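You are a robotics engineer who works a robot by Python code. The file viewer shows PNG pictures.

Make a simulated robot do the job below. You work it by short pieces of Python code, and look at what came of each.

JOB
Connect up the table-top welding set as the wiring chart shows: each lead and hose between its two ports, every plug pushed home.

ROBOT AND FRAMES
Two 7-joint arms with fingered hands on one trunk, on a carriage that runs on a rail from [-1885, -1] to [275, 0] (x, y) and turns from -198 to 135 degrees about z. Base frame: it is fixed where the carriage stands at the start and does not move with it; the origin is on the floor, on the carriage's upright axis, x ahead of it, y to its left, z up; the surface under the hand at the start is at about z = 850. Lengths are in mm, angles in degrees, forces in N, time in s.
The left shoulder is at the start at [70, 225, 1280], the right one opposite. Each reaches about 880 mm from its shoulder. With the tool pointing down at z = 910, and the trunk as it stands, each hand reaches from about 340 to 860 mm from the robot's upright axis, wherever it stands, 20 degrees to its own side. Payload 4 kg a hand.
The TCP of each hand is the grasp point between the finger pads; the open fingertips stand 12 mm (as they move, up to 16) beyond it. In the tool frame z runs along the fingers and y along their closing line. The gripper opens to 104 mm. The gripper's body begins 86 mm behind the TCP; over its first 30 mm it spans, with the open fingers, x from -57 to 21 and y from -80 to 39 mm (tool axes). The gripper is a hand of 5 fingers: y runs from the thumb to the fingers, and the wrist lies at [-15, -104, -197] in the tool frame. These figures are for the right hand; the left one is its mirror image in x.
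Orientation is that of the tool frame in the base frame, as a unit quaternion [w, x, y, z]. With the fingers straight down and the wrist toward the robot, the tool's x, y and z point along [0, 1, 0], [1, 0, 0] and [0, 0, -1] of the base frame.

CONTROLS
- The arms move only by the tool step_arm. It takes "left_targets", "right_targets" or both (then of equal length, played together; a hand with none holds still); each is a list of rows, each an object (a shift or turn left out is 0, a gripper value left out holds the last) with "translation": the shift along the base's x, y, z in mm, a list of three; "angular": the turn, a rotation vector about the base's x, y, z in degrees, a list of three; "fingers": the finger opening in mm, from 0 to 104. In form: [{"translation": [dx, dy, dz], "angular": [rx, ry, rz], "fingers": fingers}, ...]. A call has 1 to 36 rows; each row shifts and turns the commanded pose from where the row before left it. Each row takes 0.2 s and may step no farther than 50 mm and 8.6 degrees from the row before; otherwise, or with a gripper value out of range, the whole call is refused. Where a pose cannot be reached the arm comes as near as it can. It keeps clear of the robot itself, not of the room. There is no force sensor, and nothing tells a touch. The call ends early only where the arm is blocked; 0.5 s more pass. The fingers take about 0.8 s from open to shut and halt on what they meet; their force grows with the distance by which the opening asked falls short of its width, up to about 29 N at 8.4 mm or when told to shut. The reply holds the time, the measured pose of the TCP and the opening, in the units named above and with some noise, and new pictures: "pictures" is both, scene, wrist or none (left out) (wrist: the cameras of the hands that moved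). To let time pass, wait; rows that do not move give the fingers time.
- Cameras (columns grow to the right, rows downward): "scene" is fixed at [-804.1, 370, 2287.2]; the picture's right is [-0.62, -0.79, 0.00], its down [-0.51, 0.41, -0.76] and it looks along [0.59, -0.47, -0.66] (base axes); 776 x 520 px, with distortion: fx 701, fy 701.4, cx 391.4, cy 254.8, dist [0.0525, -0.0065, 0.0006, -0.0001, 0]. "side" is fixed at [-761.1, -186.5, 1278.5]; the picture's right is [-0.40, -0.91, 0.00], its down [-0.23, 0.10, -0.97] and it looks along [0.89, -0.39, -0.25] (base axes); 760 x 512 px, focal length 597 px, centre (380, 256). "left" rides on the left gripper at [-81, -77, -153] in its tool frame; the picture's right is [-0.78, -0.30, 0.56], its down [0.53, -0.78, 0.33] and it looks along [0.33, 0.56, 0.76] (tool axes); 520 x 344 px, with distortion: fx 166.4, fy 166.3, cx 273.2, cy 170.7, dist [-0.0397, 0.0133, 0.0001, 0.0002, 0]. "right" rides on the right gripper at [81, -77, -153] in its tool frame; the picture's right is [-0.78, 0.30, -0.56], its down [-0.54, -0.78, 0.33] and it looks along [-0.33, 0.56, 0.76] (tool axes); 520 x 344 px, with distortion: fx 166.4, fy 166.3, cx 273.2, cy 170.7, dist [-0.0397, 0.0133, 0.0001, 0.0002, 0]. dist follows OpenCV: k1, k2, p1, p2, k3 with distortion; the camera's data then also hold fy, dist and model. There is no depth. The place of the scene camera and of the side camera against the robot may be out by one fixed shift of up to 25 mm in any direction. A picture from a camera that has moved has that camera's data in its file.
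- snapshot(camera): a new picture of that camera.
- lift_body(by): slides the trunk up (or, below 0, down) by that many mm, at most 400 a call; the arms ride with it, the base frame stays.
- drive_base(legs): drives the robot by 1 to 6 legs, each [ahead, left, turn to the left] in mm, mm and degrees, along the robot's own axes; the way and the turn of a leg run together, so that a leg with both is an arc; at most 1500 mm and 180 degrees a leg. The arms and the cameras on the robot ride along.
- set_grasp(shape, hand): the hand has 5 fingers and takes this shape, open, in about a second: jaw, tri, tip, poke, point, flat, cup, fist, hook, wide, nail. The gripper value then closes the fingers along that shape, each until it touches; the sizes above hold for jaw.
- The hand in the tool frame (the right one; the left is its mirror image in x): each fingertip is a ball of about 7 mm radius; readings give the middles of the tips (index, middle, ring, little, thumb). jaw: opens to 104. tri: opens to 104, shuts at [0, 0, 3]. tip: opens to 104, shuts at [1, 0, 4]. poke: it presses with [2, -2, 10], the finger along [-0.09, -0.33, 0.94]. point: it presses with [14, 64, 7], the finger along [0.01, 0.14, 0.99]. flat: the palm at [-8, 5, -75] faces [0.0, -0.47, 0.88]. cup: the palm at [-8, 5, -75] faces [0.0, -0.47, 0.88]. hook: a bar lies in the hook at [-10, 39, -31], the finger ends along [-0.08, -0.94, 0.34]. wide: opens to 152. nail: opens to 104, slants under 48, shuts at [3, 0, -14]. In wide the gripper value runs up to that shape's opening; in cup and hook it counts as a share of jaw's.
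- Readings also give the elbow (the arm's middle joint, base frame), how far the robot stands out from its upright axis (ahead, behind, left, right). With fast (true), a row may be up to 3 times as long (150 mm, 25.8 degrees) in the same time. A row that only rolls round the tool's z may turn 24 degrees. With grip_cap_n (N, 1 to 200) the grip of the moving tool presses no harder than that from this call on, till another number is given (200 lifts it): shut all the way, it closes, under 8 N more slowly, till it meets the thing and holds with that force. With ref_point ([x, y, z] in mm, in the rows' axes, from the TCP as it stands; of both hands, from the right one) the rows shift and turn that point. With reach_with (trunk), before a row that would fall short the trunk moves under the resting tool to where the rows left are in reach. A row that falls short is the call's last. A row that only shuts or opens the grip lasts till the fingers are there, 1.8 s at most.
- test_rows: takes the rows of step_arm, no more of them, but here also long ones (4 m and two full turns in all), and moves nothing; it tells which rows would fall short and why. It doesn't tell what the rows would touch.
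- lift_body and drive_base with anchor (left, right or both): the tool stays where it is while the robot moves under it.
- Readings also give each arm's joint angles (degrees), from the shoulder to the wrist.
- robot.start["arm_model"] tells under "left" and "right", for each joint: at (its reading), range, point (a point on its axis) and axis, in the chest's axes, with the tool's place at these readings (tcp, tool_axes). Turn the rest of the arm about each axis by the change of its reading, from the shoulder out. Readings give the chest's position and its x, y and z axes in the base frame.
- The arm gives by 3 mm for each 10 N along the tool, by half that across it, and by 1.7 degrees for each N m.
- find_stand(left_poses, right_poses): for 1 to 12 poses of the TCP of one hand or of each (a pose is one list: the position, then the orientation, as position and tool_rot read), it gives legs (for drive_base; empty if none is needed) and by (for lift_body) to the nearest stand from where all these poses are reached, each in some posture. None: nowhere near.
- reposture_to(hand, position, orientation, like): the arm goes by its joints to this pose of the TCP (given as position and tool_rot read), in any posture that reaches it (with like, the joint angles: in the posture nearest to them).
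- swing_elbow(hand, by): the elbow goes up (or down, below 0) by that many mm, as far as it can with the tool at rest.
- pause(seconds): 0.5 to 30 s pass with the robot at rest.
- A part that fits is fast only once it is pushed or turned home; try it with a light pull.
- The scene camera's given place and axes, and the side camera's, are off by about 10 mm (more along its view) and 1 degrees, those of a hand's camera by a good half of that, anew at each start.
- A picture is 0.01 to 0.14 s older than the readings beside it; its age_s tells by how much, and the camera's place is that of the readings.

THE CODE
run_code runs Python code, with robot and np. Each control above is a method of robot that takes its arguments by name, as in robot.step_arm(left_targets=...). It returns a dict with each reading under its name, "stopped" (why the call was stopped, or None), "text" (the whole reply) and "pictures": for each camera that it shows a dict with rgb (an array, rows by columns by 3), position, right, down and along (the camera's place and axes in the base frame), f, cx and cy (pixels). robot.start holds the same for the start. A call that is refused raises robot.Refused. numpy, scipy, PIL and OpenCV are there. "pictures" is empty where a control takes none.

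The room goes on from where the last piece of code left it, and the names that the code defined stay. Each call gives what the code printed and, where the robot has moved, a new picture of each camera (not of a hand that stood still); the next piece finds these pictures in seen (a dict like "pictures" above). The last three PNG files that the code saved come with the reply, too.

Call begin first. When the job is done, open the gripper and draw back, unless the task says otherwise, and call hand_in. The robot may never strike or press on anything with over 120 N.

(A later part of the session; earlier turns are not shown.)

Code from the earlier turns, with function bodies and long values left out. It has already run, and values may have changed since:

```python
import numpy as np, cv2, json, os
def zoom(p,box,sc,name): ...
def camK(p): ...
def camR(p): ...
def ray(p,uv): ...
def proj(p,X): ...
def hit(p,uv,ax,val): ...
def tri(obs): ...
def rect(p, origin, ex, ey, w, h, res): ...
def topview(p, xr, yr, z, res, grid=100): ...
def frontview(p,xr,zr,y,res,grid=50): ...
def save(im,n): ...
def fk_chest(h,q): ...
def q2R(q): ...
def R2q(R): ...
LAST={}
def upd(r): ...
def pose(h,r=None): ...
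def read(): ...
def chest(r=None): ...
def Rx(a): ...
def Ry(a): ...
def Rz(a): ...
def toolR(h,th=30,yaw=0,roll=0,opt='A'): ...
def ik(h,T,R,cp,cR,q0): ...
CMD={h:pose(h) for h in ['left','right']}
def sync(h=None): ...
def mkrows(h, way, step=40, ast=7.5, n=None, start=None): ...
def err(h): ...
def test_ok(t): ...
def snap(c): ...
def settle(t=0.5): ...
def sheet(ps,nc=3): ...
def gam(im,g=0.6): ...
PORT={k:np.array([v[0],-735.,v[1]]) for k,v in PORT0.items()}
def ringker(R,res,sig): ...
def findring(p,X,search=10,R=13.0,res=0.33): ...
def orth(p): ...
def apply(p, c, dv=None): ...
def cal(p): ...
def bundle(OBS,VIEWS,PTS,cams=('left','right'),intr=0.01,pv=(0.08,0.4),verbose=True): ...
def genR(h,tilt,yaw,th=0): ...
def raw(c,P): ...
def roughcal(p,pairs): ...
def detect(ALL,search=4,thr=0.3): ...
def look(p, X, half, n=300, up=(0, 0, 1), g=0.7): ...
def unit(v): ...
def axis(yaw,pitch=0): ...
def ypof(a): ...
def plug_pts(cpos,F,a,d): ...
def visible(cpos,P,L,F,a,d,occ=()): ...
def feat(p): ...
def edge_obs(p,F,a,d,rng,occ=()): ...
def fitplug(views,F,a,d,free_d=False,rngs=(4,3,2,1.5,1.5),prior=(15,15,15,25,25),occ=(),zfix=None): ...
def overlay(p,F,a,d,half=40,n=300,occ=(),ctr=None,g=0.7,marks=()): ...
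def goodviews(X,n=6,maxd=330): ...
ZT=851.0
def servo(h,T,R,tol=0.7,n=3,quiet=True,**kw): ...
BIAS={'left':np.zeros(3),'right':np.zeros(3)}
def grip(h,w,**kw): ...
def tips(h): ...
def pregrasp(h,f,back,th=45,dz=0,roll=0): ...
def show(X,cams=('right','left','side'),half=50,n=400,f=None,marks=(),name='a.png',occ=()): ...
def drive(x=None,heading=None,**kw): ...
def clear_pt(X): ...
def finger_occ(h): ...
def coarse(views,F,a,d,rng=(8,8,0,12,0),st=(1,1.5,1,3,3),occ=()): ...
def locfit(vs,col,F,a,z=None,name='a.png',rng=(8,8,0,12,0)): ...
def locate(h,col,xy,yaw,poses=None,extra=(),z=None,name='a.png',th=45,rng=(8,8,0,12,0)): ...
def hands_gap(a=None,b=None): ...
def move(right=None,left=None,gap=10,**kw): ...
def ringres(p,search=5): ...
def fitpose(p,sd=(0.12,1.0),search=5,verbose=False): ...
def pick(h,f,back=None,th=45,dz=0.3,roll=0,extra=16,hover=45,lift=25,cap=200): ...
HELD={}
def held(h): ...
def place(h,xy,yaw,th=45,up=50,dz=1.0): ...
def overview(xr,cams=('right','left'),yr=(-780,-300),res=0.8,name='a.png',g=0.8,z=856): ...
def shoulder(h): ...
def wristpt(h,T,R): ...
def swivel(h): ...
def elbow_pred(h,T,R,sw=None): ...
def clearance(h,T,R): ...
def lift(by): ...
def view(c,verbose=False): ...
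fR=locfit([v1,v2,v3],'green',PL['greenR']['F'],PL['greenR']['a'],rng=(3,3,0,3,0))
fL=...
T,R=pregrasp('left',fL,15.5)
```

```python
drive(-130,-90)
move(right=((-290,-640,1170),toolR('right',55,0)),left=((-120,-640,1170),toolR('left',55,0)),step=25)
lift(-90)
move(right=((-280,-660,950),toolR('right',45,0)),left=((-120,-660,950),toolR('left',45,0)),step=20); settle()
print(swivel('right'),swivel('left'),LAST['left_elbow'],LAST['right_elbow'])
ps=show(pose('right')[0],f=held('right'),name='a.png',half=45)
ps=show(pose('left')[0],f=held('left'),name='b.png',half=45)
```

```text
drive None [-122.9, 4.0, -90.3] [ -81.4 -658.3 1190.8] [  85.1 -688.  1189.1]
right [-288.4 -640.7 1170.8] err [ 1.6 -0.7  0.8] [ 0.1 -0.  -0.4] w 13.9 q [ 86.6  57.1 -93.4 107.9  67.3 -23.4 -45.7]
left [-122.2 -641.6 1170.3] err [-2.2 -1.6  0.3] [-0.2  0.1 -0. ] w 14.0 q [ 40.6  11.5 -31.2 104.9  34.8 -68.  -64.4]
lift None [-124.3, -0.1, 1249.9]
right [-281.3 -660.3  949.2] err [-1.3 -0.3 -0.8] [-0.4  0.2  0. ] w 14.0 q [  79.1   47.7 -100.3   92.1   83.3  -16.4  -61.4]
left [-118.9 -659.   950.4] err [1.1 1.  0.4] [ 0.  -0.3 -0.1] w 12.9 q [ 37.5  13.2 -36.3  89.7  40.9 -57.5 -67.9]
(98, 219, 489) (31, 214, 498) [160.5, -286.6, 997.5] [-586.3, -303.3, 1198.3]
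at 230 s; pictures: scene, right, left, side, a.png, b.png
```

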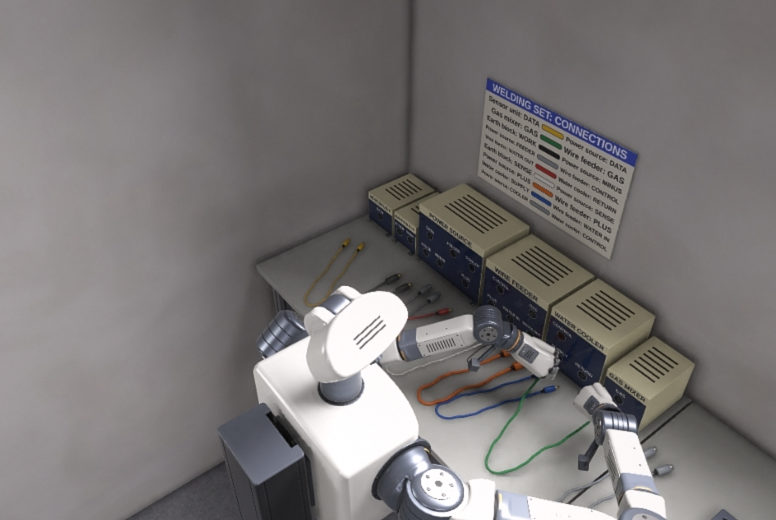

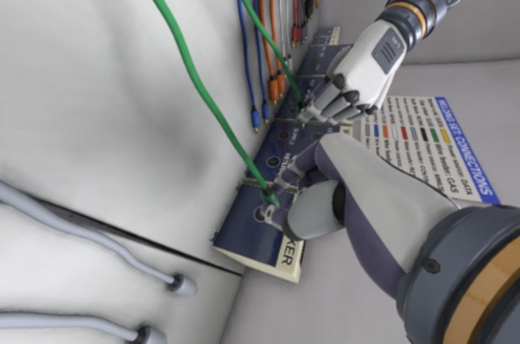

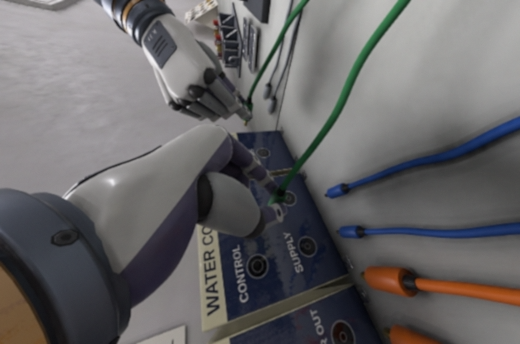

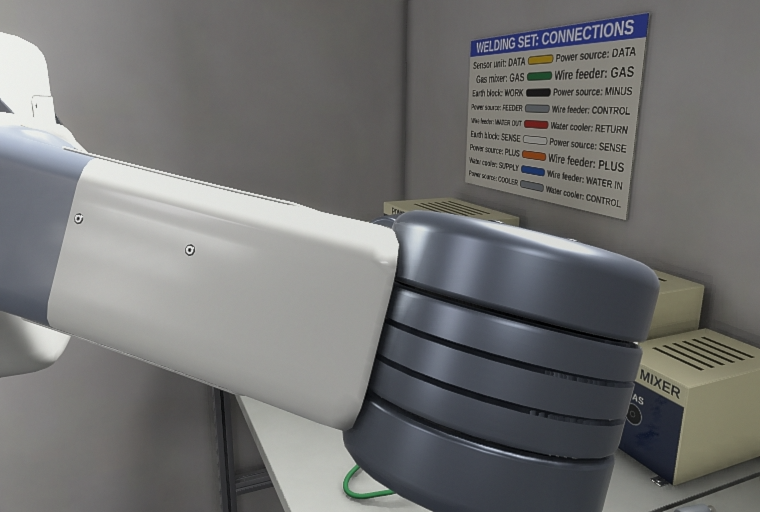

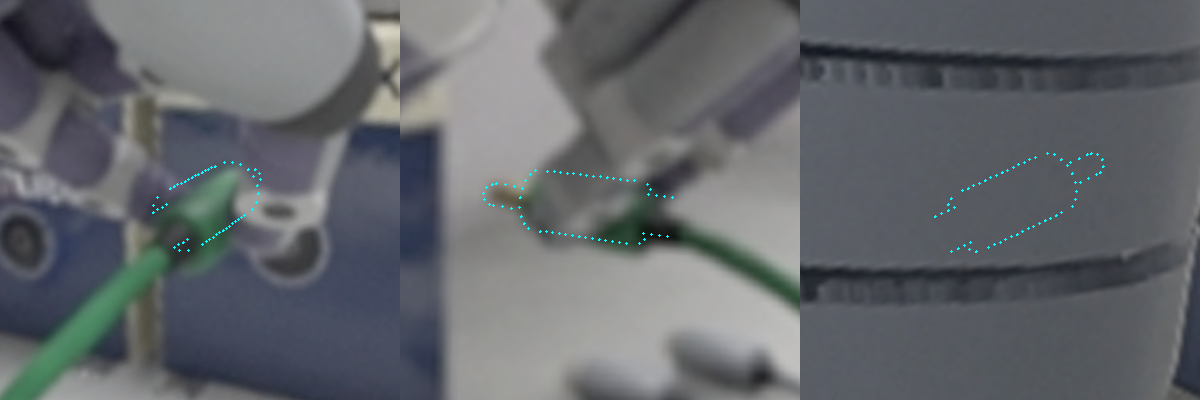

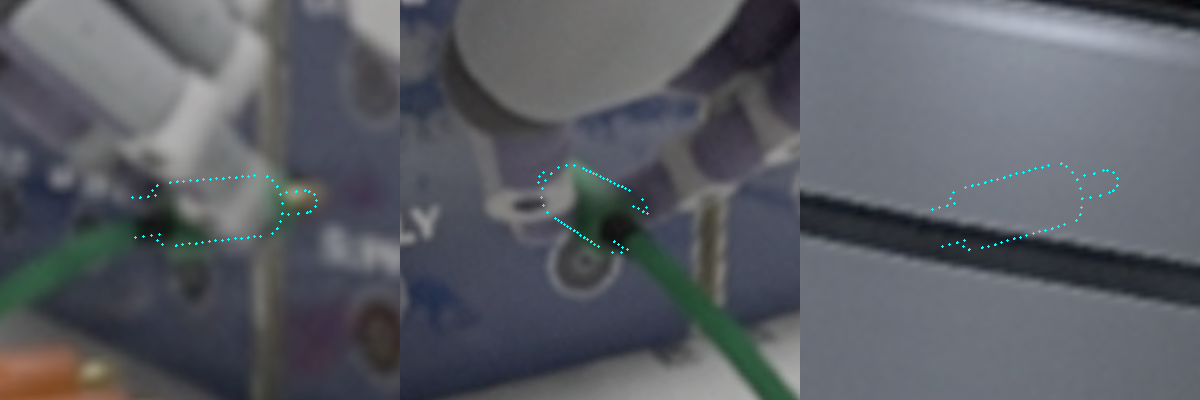

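```python
def set_swivel(h,sw):
    E,_=elbow_pred(h,*pose(h),sw=sw); r=upd(robot.swing_elbow(hand=h,by=float(E[2]-LAST[h+'_elbow'][2]))); settle(); print(h,'swivel',swivel(h),r['stopped'],LAST[h+'_elbow'])
set_swivel('right',42)
def other(h): return 'left' if h=='right' else 'right'
def tocanon(p,h,T=None,R=None):
    if T is None: T,R=pose(h)
    M=toolR(h,45)@R.T; q=dict(p); q['position']=M@(p['position']-T)
    for k in('right','down','along'): q[k]=M@np.array(p[k])
    q['nomask']=p['cam']==h
    return q
def canon_occ(h):
    R=toolR(h,45); f=np.array(LAST[h+'_fingertips']); o=[]
    for i,dirn in((0,np.array([0,0.55,-0.83])),(4,np.array([0,-0.5,-0.87]))):
        for t,r in((0,8.3),(5,8.8),(10,9.3),(16,10),(24,11.5),(34,12)): o.append((R@(f[i]*[0.5,1,1]+dirn*t),r))
    o.append((R@np.array([6 if h=='right' else -6,-42,-62]),17))
    return o
def ownview(h):
    p=cal(snap(h)); return tocanon(p,h)
def fit_inhand(h,vs,rng=(3,4,4,8,12),name='a.png',half=32):
    g=HELD[h]; R=toolR(h,45); occ=canon_occ(h); F=R@g['F']; a=R@g['a']
    if rng: F,a=coarse(vs,F,a,g['d'],rng,st=(1,1.33,1,4,4),occ=occ)
    f=fitplug(vs,F,a,g['d'],rngs=(1.5,1.2,1.2),prior=(2,2,2,5,5),occ=occ)
    g['F']=R.T@f['F']; g['a']=R.T@f['a']
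    print(h,'in hand F',f['F'],'tip',f['F']+f['a']*g['d'][3],'yp',f['yp'],'n',f['n'],'rms',round(f['rms'],2),'sd',f['sd'])
    save(sheet([overlay(p,f['F'],f['a'],g['d'],half,360,occ=occ,ctr=f['F']-f['a']*8) for p in vs],min(4,len(vs))),name); return f
IV=[]
for (Tr,thr,ywr),(Tl,thl,ywl) in [(((-255,-610,990),45,45),((-110,-700,950),45,15)),(((-255,-610,1000),60,30),((-110,-700,930),45,15)),(((-255,-630,950),45,45),((-110,-700,980),35,10))]:
    move(right=(Tr,toolR('right',thr,ywr)),left=(Tl,toolR('left',thl,ywl)),quiet=True); settle()
    IV.append(tocanon(cal(snap('left')),'right')); IV.append(tocanon(cal(snap('side')),'right'))
    print(hands_gap(),LAST['right_width'],LAST['left_width'])
IV.append(ownview('right'))
g=HELD['right'];R=toolR('right',45)
save(sheet([overlay(p,R@g['F'],R@g['a'],g['d'],32,360,occ=canon_occ('right'),ctr=R@g['F']) for p in IV],4),'a.png')
```

```text
right swivel (45, 226, 489) None [-523.4, -251.3, 1017.4]
(np.float64(79.5), 'tip', 'idxk') 12.7 12.9
(np.float64(86.8), 'tip', 'idxk') 13.4 12.9
(np.float64(81.2), 'lilk', 'idxk') 13.0 12.9
at 238 s; pictures: scene, right, left, side, a.png
```

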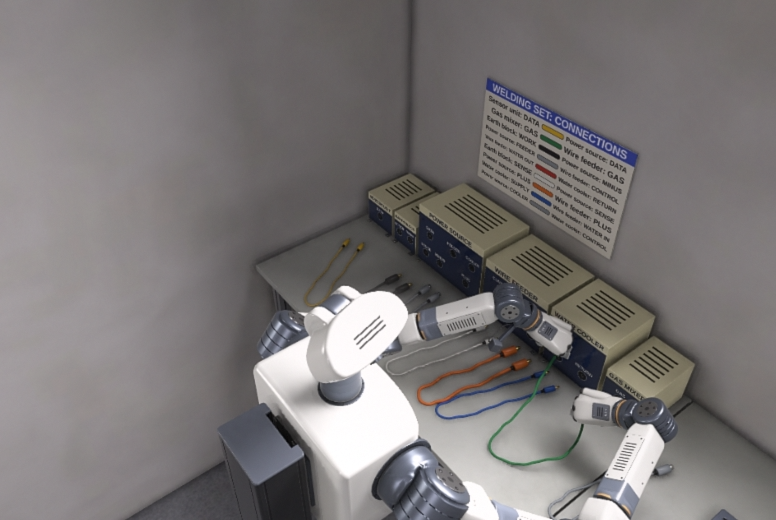

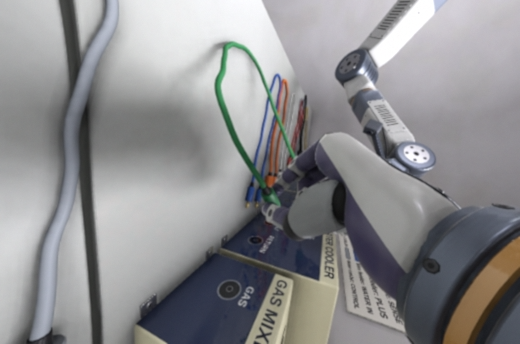

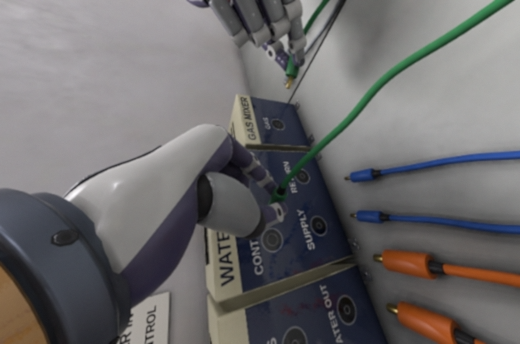

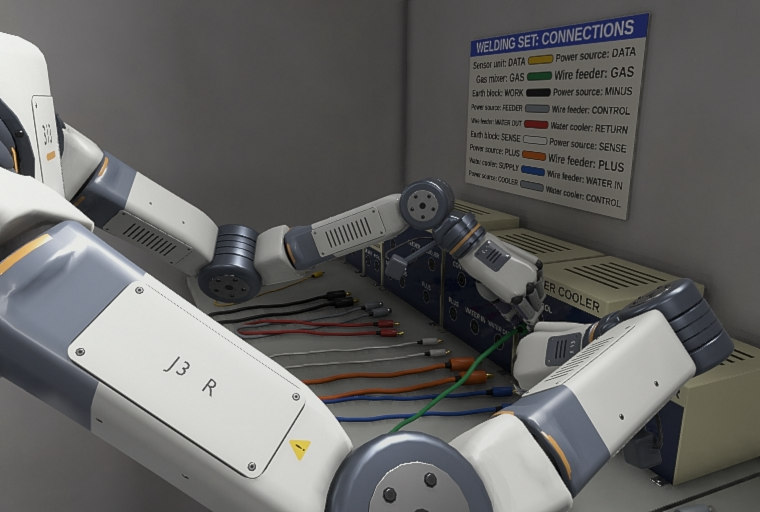

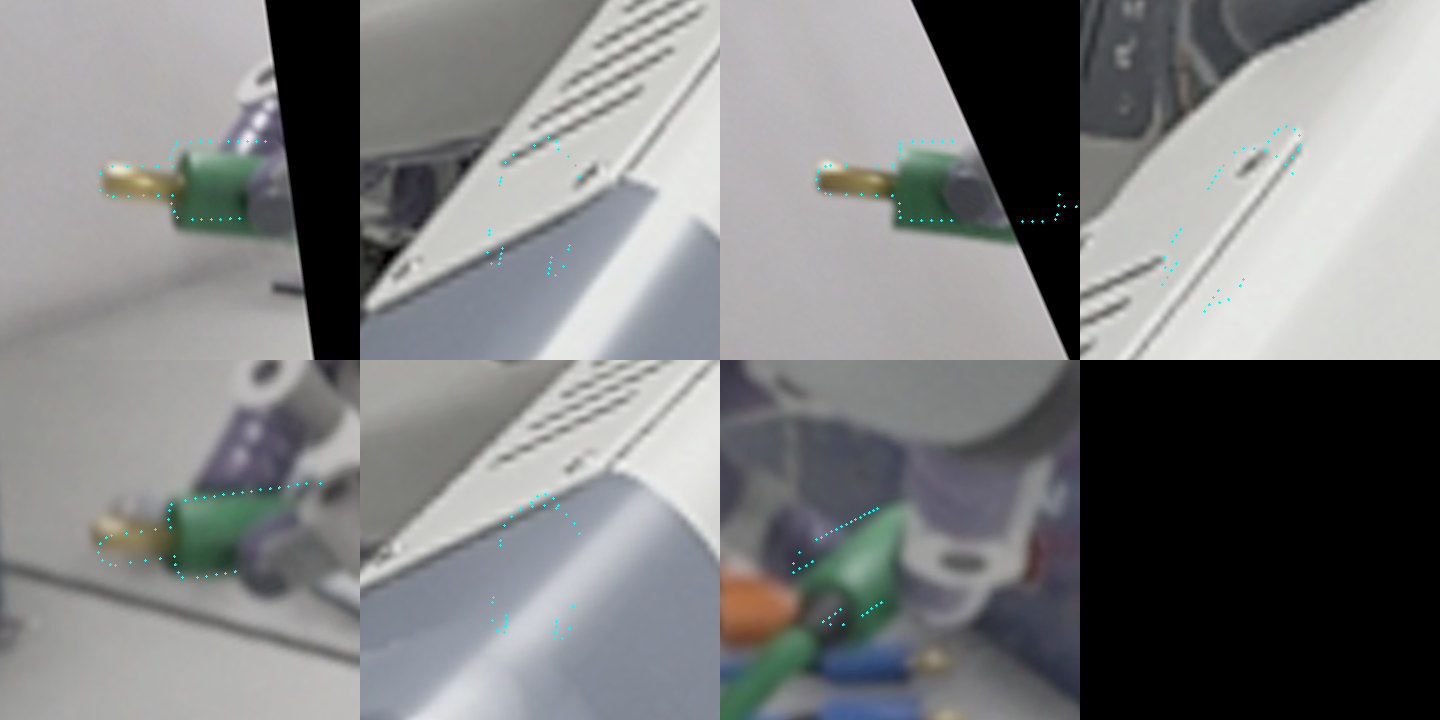

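```python
f=fit_inhand('right',[IV[0],IV[2],IV[4],IV[6]])
g0=dict(HELD['right'])
for sub in ([IV[0],IV[6]],[IV[2],IV[6]],[IV[4],IV[6]],[IV[0],IV[2],IV[4]]):
    ff=fitplug(sub,f['F'],f['a'],f['d'],rngs=(1.5,1.2,1.2),prior=(2,2,2,5,5),occ=canon_occ('right')); print(ff['F'],ff['F']+15*ff['a'],ff['yp'])
print(LAST['right_fingertips'])
```

```text
right in hand F [ -3.4 -17.5  -2.6] tip [ -5.  -32.3  -0.6] yp [-6.2  7.5] n 108 rms 0.45 sd [0.3 0.1 0.1 0.9 0.4]
[  0.2 -16.8  -3.1] [  0.2 -31.7  -1. ] [-0.2  8.3]
[ -0.2 -18.   -2.8] [ -0.2 -32.9  -0.7] [-0.   7.9]
[ -1.8 -17.8  -1.4] [ -1.9 -32.6   0.8] [-0.7  8.5]
[ -3.7 -17.5  -2.6] [ -4.8 -32.3  -0.5] [-4.1  7.9]
[[1.1, 11.8, 3.9], [-7.7, -3.6, -59.3], [-25.4, -3.9, -67.0], [-36.5, -5.4, -70.5], [1.2, -12.0, 2.2]]
at 238 s; pictures: a.png
```

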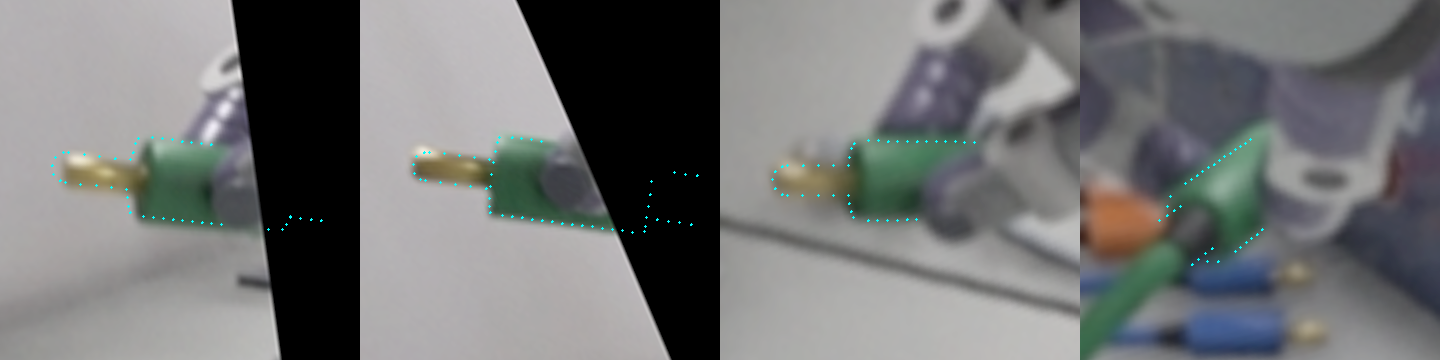

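```python
R45=toolR('right',45)
HELD['right']['F']=R45.T@np.array([0,-17.5,-2.6]); HELD['right']['a']=R45.T@axis(0,8)
def aim(h,port,gap,pitch=0,yaw=0,roll=0,off=(0,0),thmin=41):
    # tool pose that puts the tip 'gap' mm before the port
    g=HELD[h]; R0=toolR(h,45); y,p=ypof(R0@g['a'])
    th=max(45-p+pitch,thmin); R=Ry(roll)@Rz(yaw)@Rx(-(th-45))@Rz(-y)@R0
    tip=PORT[port]+[off[0],gap,off[1]]
    return tip-R@(g['F']+g['a']*g['d'][3]),R
T,R=aim('right','GM_GAS',6); print(T,ypof(R@HELD['right']['a']))
move(right=[((-270,-670,935),R)],left=((-100,-690,965),toolR('left',40,-25)),quiet=True)
servo('right',T,R,step=15,quiet=False)
ps=[view(c,True) for c in('right','left','side')]
f=held('right'); P=PORT['GM_GAS']
save(np.hstack([overlay(p,f['F'],f['a'],f['d'],35,480,ctr=P+[0,20,0],marks=[P]) for p in ps]),'a.png')
```

```text
[-270.9 -712.2  913.1] (np.float64(0.0), np.float64(4.000000000000001))
right servo err [ 0.5 -0.  -0.1] bias [-1.5 -0.6  0.4]
right 1 dpos [ 0.1  0.4 -0.6] drot [0.04, 0.04, 0.03] rms 0.2 [[-1.0, 1.3]]
left 1 dpos [-0.6  1.2 -0.8] drot [0.07, -0.0, -0.05] rms 0.24 [[1.8, 2.3]]
at 244 s; pictures: scene, right, left, side, a.png
```

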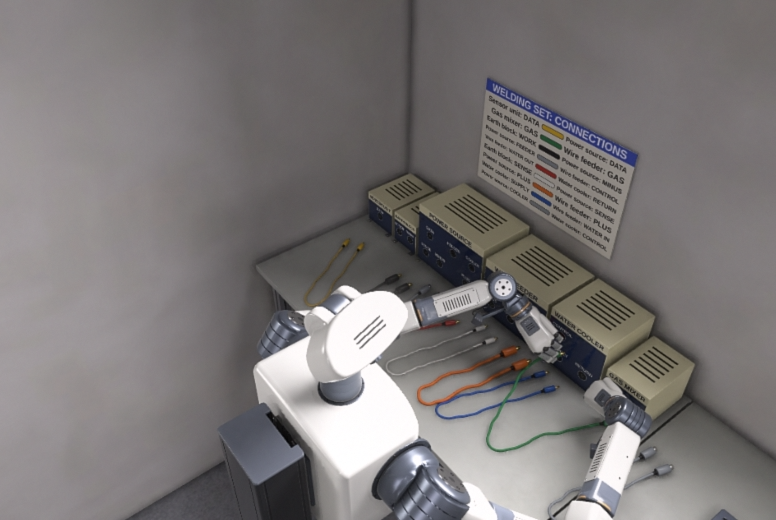

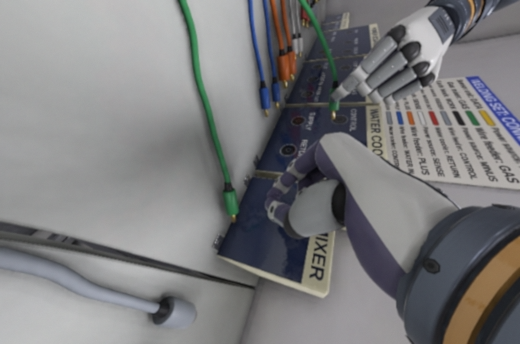

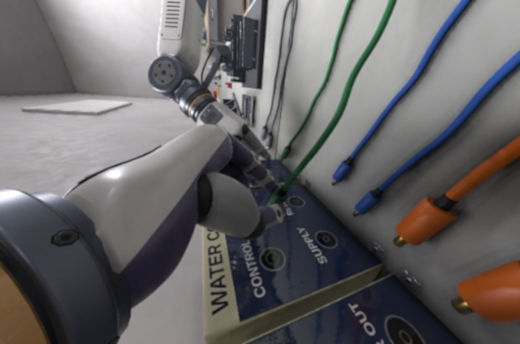

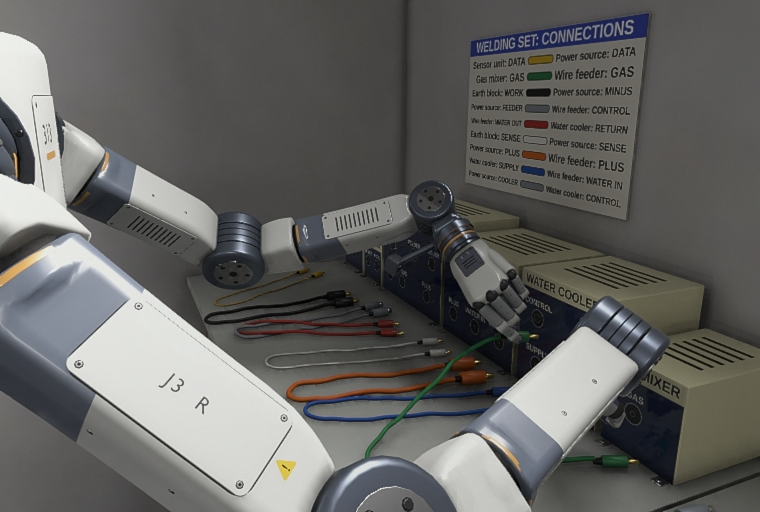

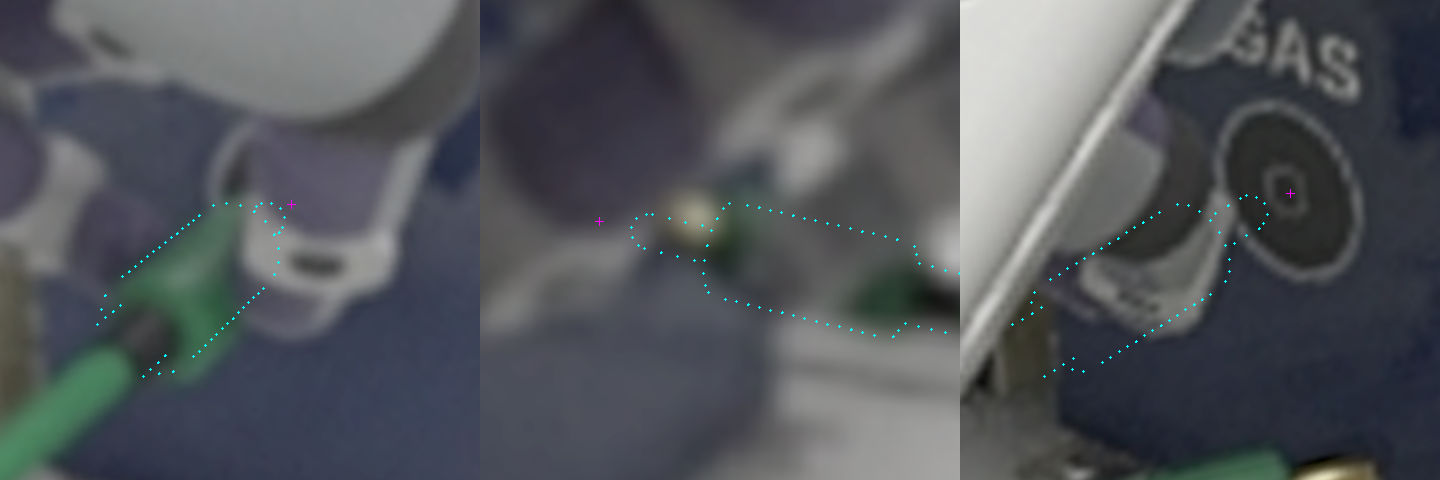

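```python
grip('left',0,grip_cap_n=12); print(LAST['left_width'],LAST['right_width'])
HELD.pop('right')
pl=ownview('left'); g=HELD['left']; R=toolR('left',45)
save(overlay(pl,R@g['F'],R@g['a'],g['d'],32,400,occ=canon_occ('left'),ctr=R@g['F']),'b.png')
move(right=[((-275,-680,940),None),((-370,-650,980),toolR('right',35,-10))],fr=30,quiet=True)
gL=place('left',(-200,-670),0,dz=1.5)
move(left=((-130,-660,950),toolR('left',40,0)),quiet=True); settle()
overview((-480,20),yr=(-780,-380),res=0.6,cams=('right','left'))
```

```text
13.8 0.0
at 256 s; pictures: scene, right, left, side, b.png, a.png
```

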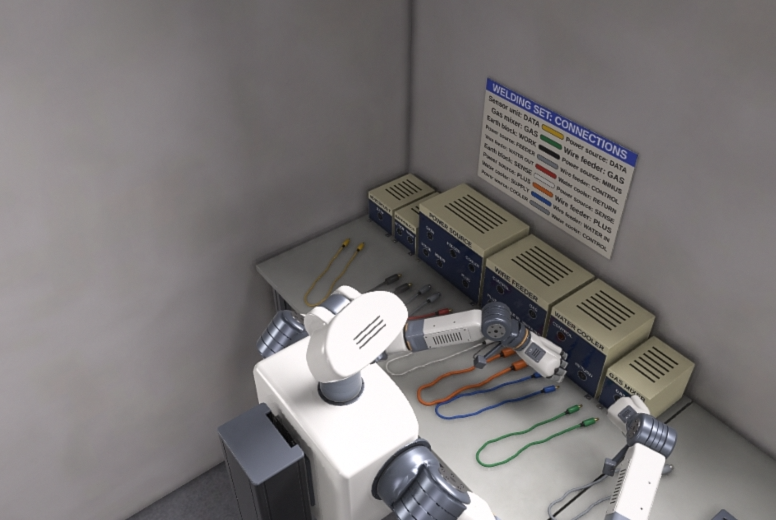

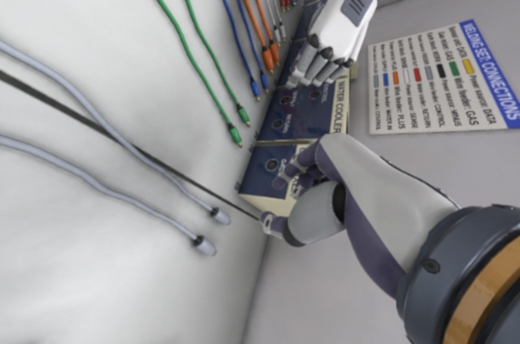

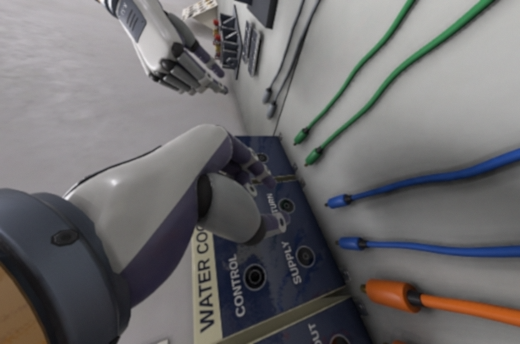

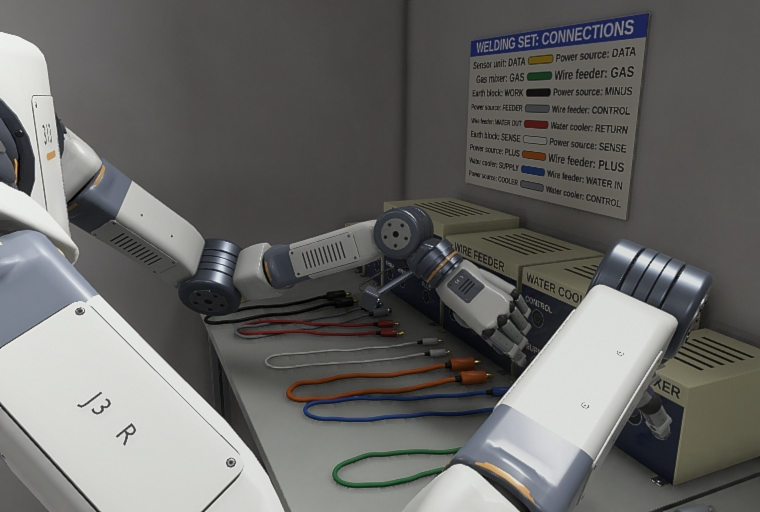

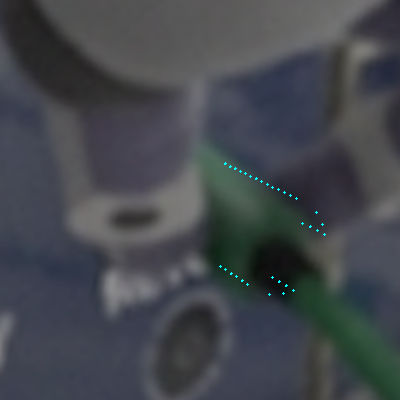

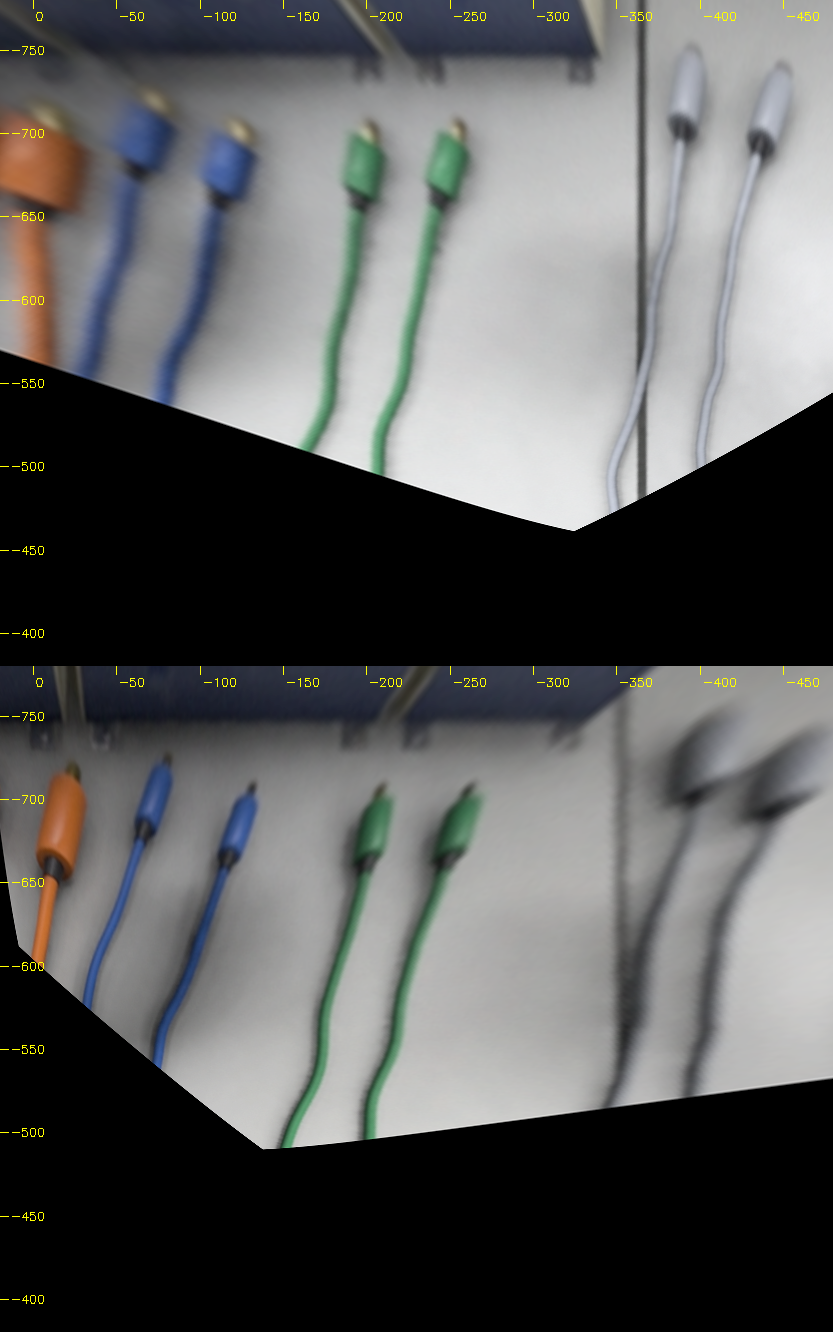

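```python
vs=[view('right'),view('left')]
fR=locfit(vs,'green',(-255,-693,858),axis(-14))
T,R=pregrasp('right',fR,15.5,45,0)
move(left=((-110,-700,930),toolR('left',45,10)),right=(T+[0,0,40],R),fr=28,quiet=True)
servo('right',T+[0,0,6],R,step=10,quiet=False)
for i in range(7):
    move(right=(CMD['right'][0]+[0,0,-1.5],None),quiet=True,test=False); settle()
    a,b=tips('right'); print(round(CMD['right'][0][2],1),pose('right')[0],'tips z',round(a[2],1),round(b[2],1),LAST['right_fingertips'][0],LAST['right_fingertips'][4])
ps=show(T,f=fR,marks=tips('right'),cams=('right','left'),half=35)
```

```text
[-254.6 -690.9  858.3] [-17.2  -0.1] n 112 rms 0.34
right servo err [-0.7 -0.4  1.6] bias [ 0.6 -0.4 -0.1]
866.5 [-250.6 -674.4  864.9] tips z 861.8 862.0 [0.3, 21.4, 4.2] [0.7, -21.6, 3.4]
865.0 [-250.  -672.7  864.4] tips z 861.2 861.5 [0.3, 21.4, 4.2] [0.7, -21.6, 3.4]
863.5 [-248.7 -674.1  861.9] tips z 858.8 859.0 [0.3, 21.4, 4.2] [0.7, -21.6, 3.4]
862.0 [-247.2 -674.4  861.4] tips z 858.3 859.3 [0.3, 21.4, 4.2] [-0.1, -21.8, 3.0]
860.5 [-249.3 -674.1  860.4] tips z 858.4 859.1 [-0.1, 21.2, 2.9] [-0.7, -20.9, 2.6]
859.0 [-249.  -673.8  860.4] tips z 858.1 859.0 [-0.4, 19.8, 3.8] [-0.7, -20.9, 2.6]
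857.5 [-248.9 -674.6  860. ] tips z 858.1 859.5 [-0.3, 16.2, 3.1] [-0.5, -17.1, 1.2]
at 269 s; pictures: scene, right, left, side, a.png
```

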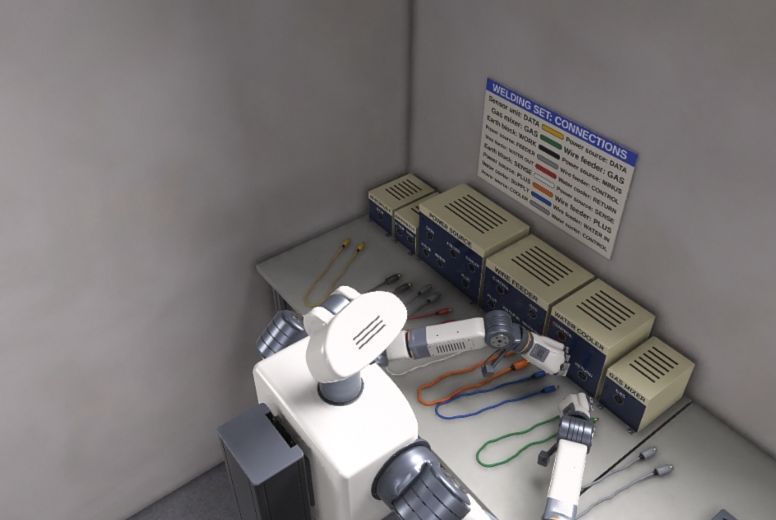

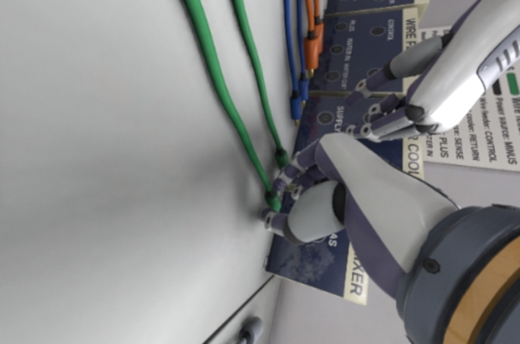

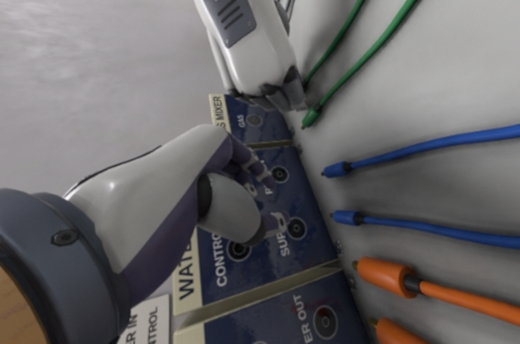

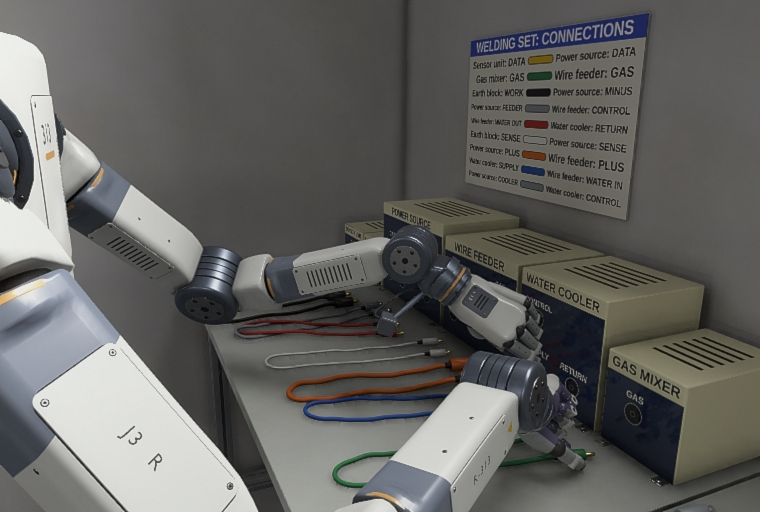

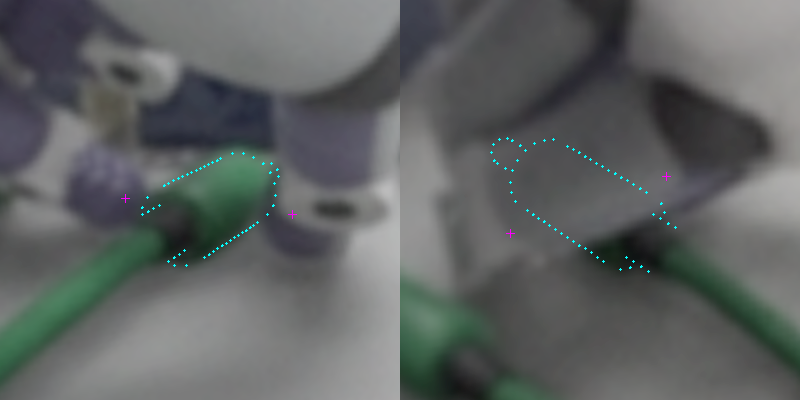

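```python
move(right=(CMD['right'][0]+[0,0,1.5],None),quiet=True,test=False); settle()
Tm,Rm=pose('right')
grip('right',0,grip_cap_n=200); settle()
Ft=Rm.T@(fR['F']-Tm); at=Rm.T@fR['a']; Ft[1]=0; at[1]=0; HELD['right']=dict(F=Ft,a=unit(at),d=fR['d'],col='green'); print(R45@Ft)
move(right=[(CMD['right'][0]+[0,0,15],None),((-255,-630,882),toolR('right',45,25))],quiet=True); settle()
def track(h,n,dt,name='a.png'):
    ims=[];ims2=[];occ=canon_occ(h);R=toolR(h,45)
    for i in range(n):
        if i: settle(dt)
        if LAST[h+'_width']<3: print('lost'); break
        vs=[ownview(h),tocanon(cal(snap(other(h))),h)]; g=HELD[h]; F=R@g['F']; a=R@g['a']
        f=fitplug(vs,F,a,g['d'],rngs=(2,1.5,1.2),prior=(0.5,2,2,2,5),occ=occ); g['F']=R.T@f['F']; g['a']=R.T@f['a']
        pin=f['F']-f['a']*(-2.5-f['F'][1])/-f['a'][1]
        print(LAST['t'],'w',LAST[h+'_width'],'F',f['F'],'yp',f['yp'],'z at pinch',round(pin[2],2),f['n'],LAST[h+'_fingertips'][0],LAST[h+'_fingertips'][4])
        ims.append(overlay(vs[0],f['F'],f['a'],g['d'],30,250,occ=occ,ctr=(0,-8,-2)));ims2.append(overlay(vs[1],f['F'],f['a'],g['d'],30,250,occ=occ,ctr=(0,-8,-2)))
    save(np.vstack([np.hstack(ims),np.hstack(ims2)]),name)
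track('right',6,6)
```

```text
[  0.  -17.6  -1.7]
lost
Traceback (most recent call last):
  File "code48", line 18, in <module>
    track('right',6,6)
    ~~~~~^^^^^^^^^^^^^
  File "code48", line 17, in track
    save(np.vstack([np.hstack(ims),np.hstack(ims2)]),name)
                    ~~~~~~~~~^^^^^
ValueError: need at least one array to concatenate
at 274 s; pictures: scene, right, side
```

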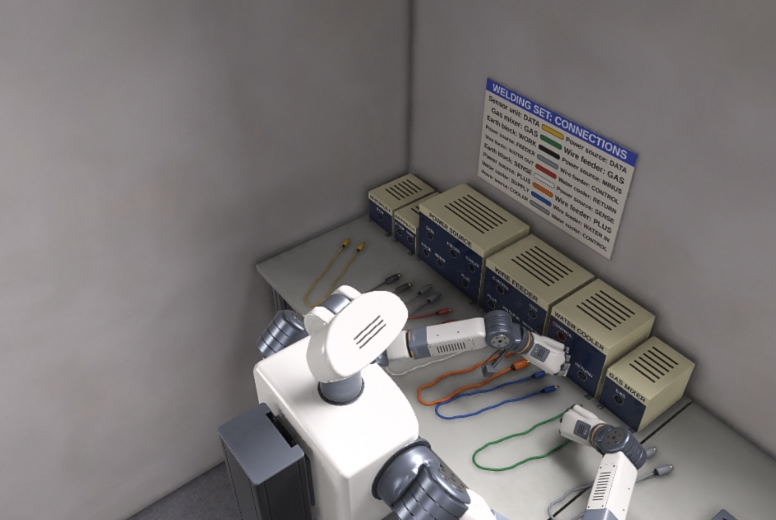

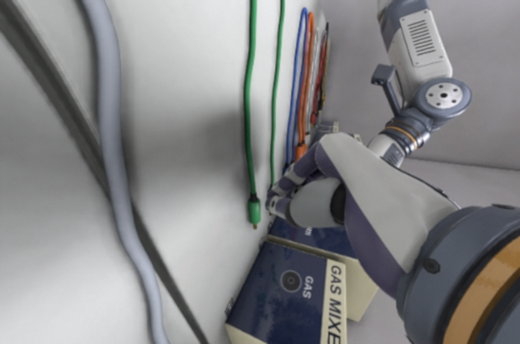

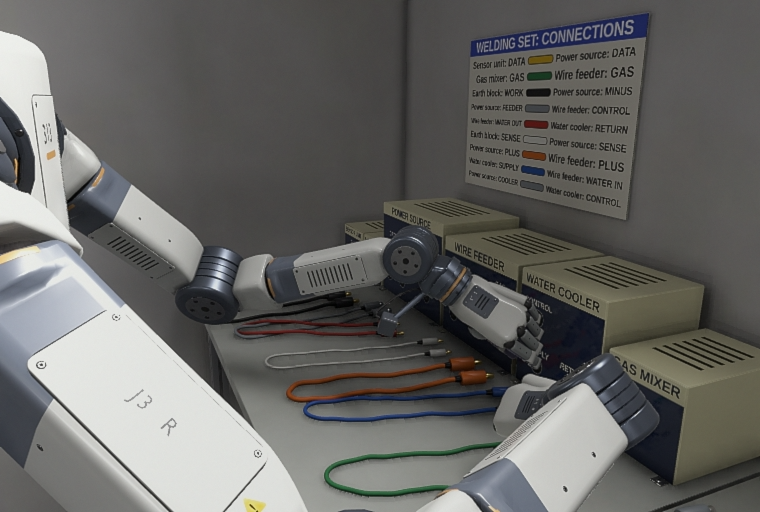

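```python
move(right=[((-255,-630,920),None),((-270,-650,930),toolR('right',35,-10))],fr=28,quiet=True); settle()
overview((-400,-100),yr=(-760,-560),res=0.5,cams=('right','left'))
```

```text
at 277 s; pictures: scene, right, side, a.png
```

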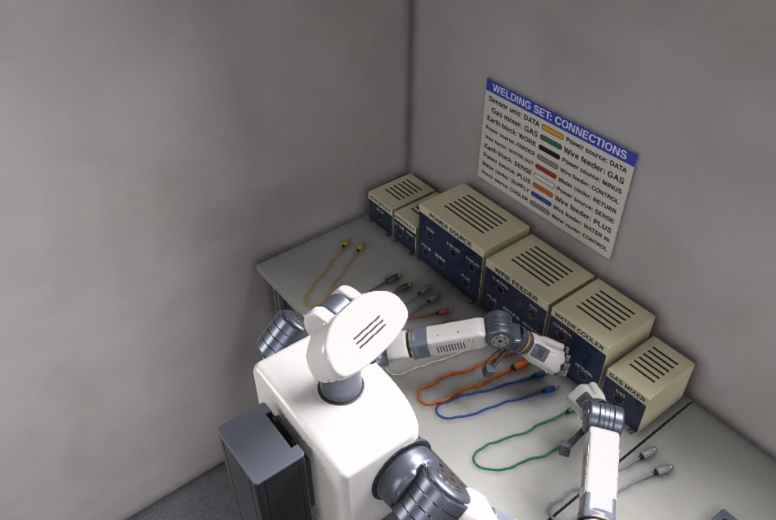

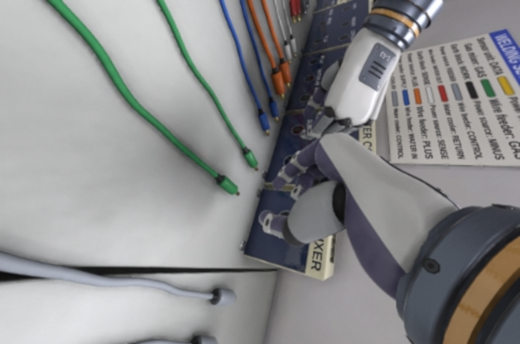

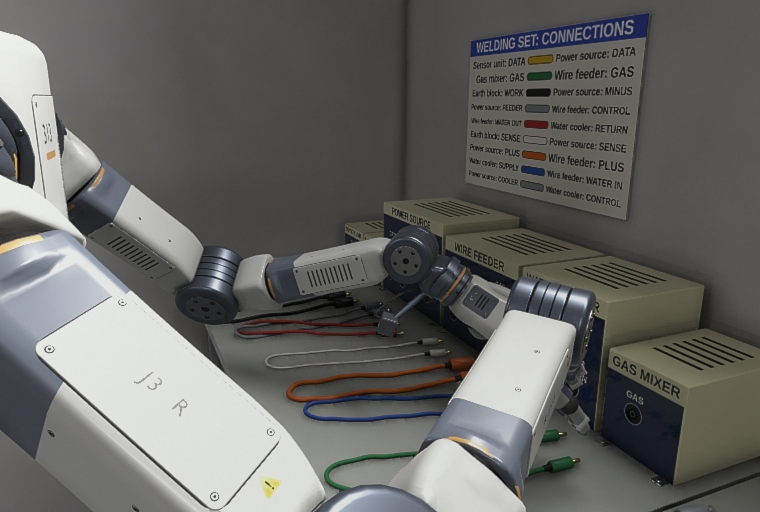

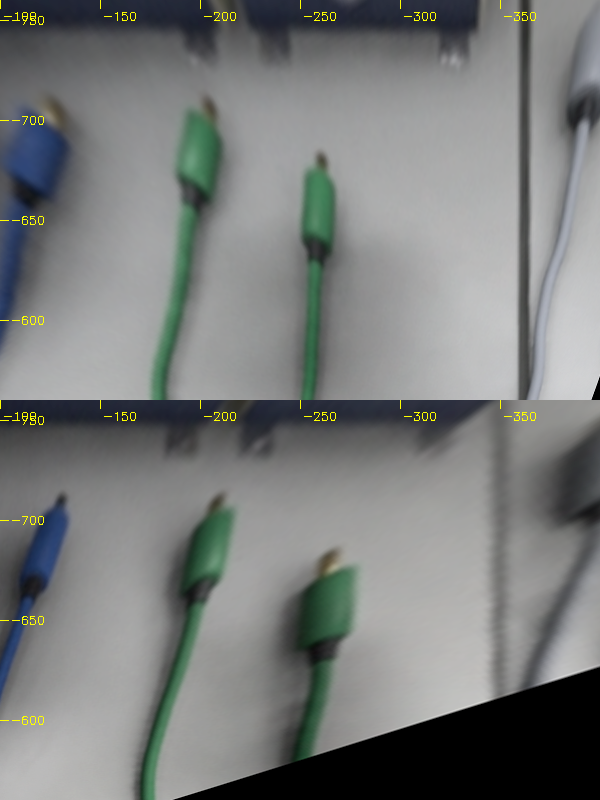

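```python
fR=locfit([view('right'),view('left')],'green',(-261,-667,858),axis(-3),name='b.png')
def pick(h,f,back=None,th=45,zc=None,roll=0,extra=14,hover=40,lift=15,cap=8,gz=None):
    d=f['d']; back=back or d[1]*0.55
    T,R=pregrasp(h,f,back,th,0,roll); w=2*d[0]+extra
    zc=zc or max(f['F'][2]-0.5,858.3); T[2]+=zc-(ZT+d[0])
    move(**{h:(T+[0,0,hover]+BIAS[h],R),'f'+h[0]:w},quiet=True)
    servo(h,T+[0,0,15],R,step=15,n=2,tol=0.8); move(**{h:(CMD[h][0]+[0,0,-15],R)},step=6,quiet=True); settle()
    e=pose(h)[0]-T
    if np.linalg.norm(e[:2])>1.3 or e[2]>0.9:
        move(**{h:(CMD[h][0]-[e[0]*0.7,e[1]*0.7,min(max(e[2],0),1.5)],R)},quiet=True,test=False); settle(); e=pose(h)[0]-T
    Tm,Rm=pose(h); tz=[round(t[2],1) for t in tips(h)]
    grip(h,0,grip_cap_n=cap); settle()
    print(h,'pick err',e,'tips z',tz,'w',LAST[h+'_width'],LAST[h+'_fingertips'][0],LAST[h+'_fingertips'][4])
    Ft=Rm.T@(f['F']-Tm); at=Rm.T@f['a']; Ft[1]=0; at[1]=0
    HELD[h]=dict(F=Ft,a=unit(at),d=d,col=f.get('col'))
    if lift: move(**{h:(CMD[h][0]+[0,0,lift],None)},step=8,quiet=True); settle(); print('lifted w',LAST[h+'_width'],LAST[h+'_fingertips'][0],LAST[h+'_fingertips'][4])
pick('right',fR,back=15.5,cap=8,lift=18)
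move(right=(CMD['right'][0]+[0,15,3],toolR('right',45,20)),quiet=True,ast=4); settle()
track('right',6,8)
```

```text
[-260.7 -664.   857.8] [-3.4  0.3] n 115 rms 0.3
right pick err [0.5 0.2 0. ] tips z [np.float64(857.1), np.float64(859.3)] w 13.2 [1.6, 11.2, 4.1] [-0.2, -15.2, 1.9]
lifted w 12.0 [1.6, 11.2, 4.1] [0.6, -15.3, 2.6]
287.9 w 12.0 F [ -1.2 -17.9  -2.6] yp [1.2 3.8] z at pinch -3.57 53 [1.6, 11.2, 4.1] [0.6, -15.3, 2.6]
295.9 w 12.0 F [ -1.2 -17.   -2.5] yp [1.7 3.4] z at pinch -3.37 51 [1.6, 11.2, 4.1] [0.6, -15.3, 2.6]
303.9 w 13.1 F [ -1.2 -17.4  -2. ] yp [2.  4.4] z at pinch -3.09 57 [1.6, 11.2, 4.1] [0.8, -15.5, 3.7]
311.9 w 11.9 F [ -1.2 -16.4  -2.4] yp [1.5 3.7] z at pinch -3.32 54 [0.6, 12.2, 3.2] [0.8, -14.3, 3.3]
319.9 w 11.9 F [ -1.2 -16.8  -2.5] yp [1.4 3.6] z at pinch -3.36 53 [0.6, 12.2, 3.2] [0.8, -14.3, 3.3]
327.9 w 11.9 F [ -1.2 -16.5  -2.4] yp [1.8 3.3] z at pinch -3.25 55 [0.6, 12.2, 3.2] [0.8, -14.3, 3.3]
at 328 s; pictures: scene, right, side, b.png, a.png
```

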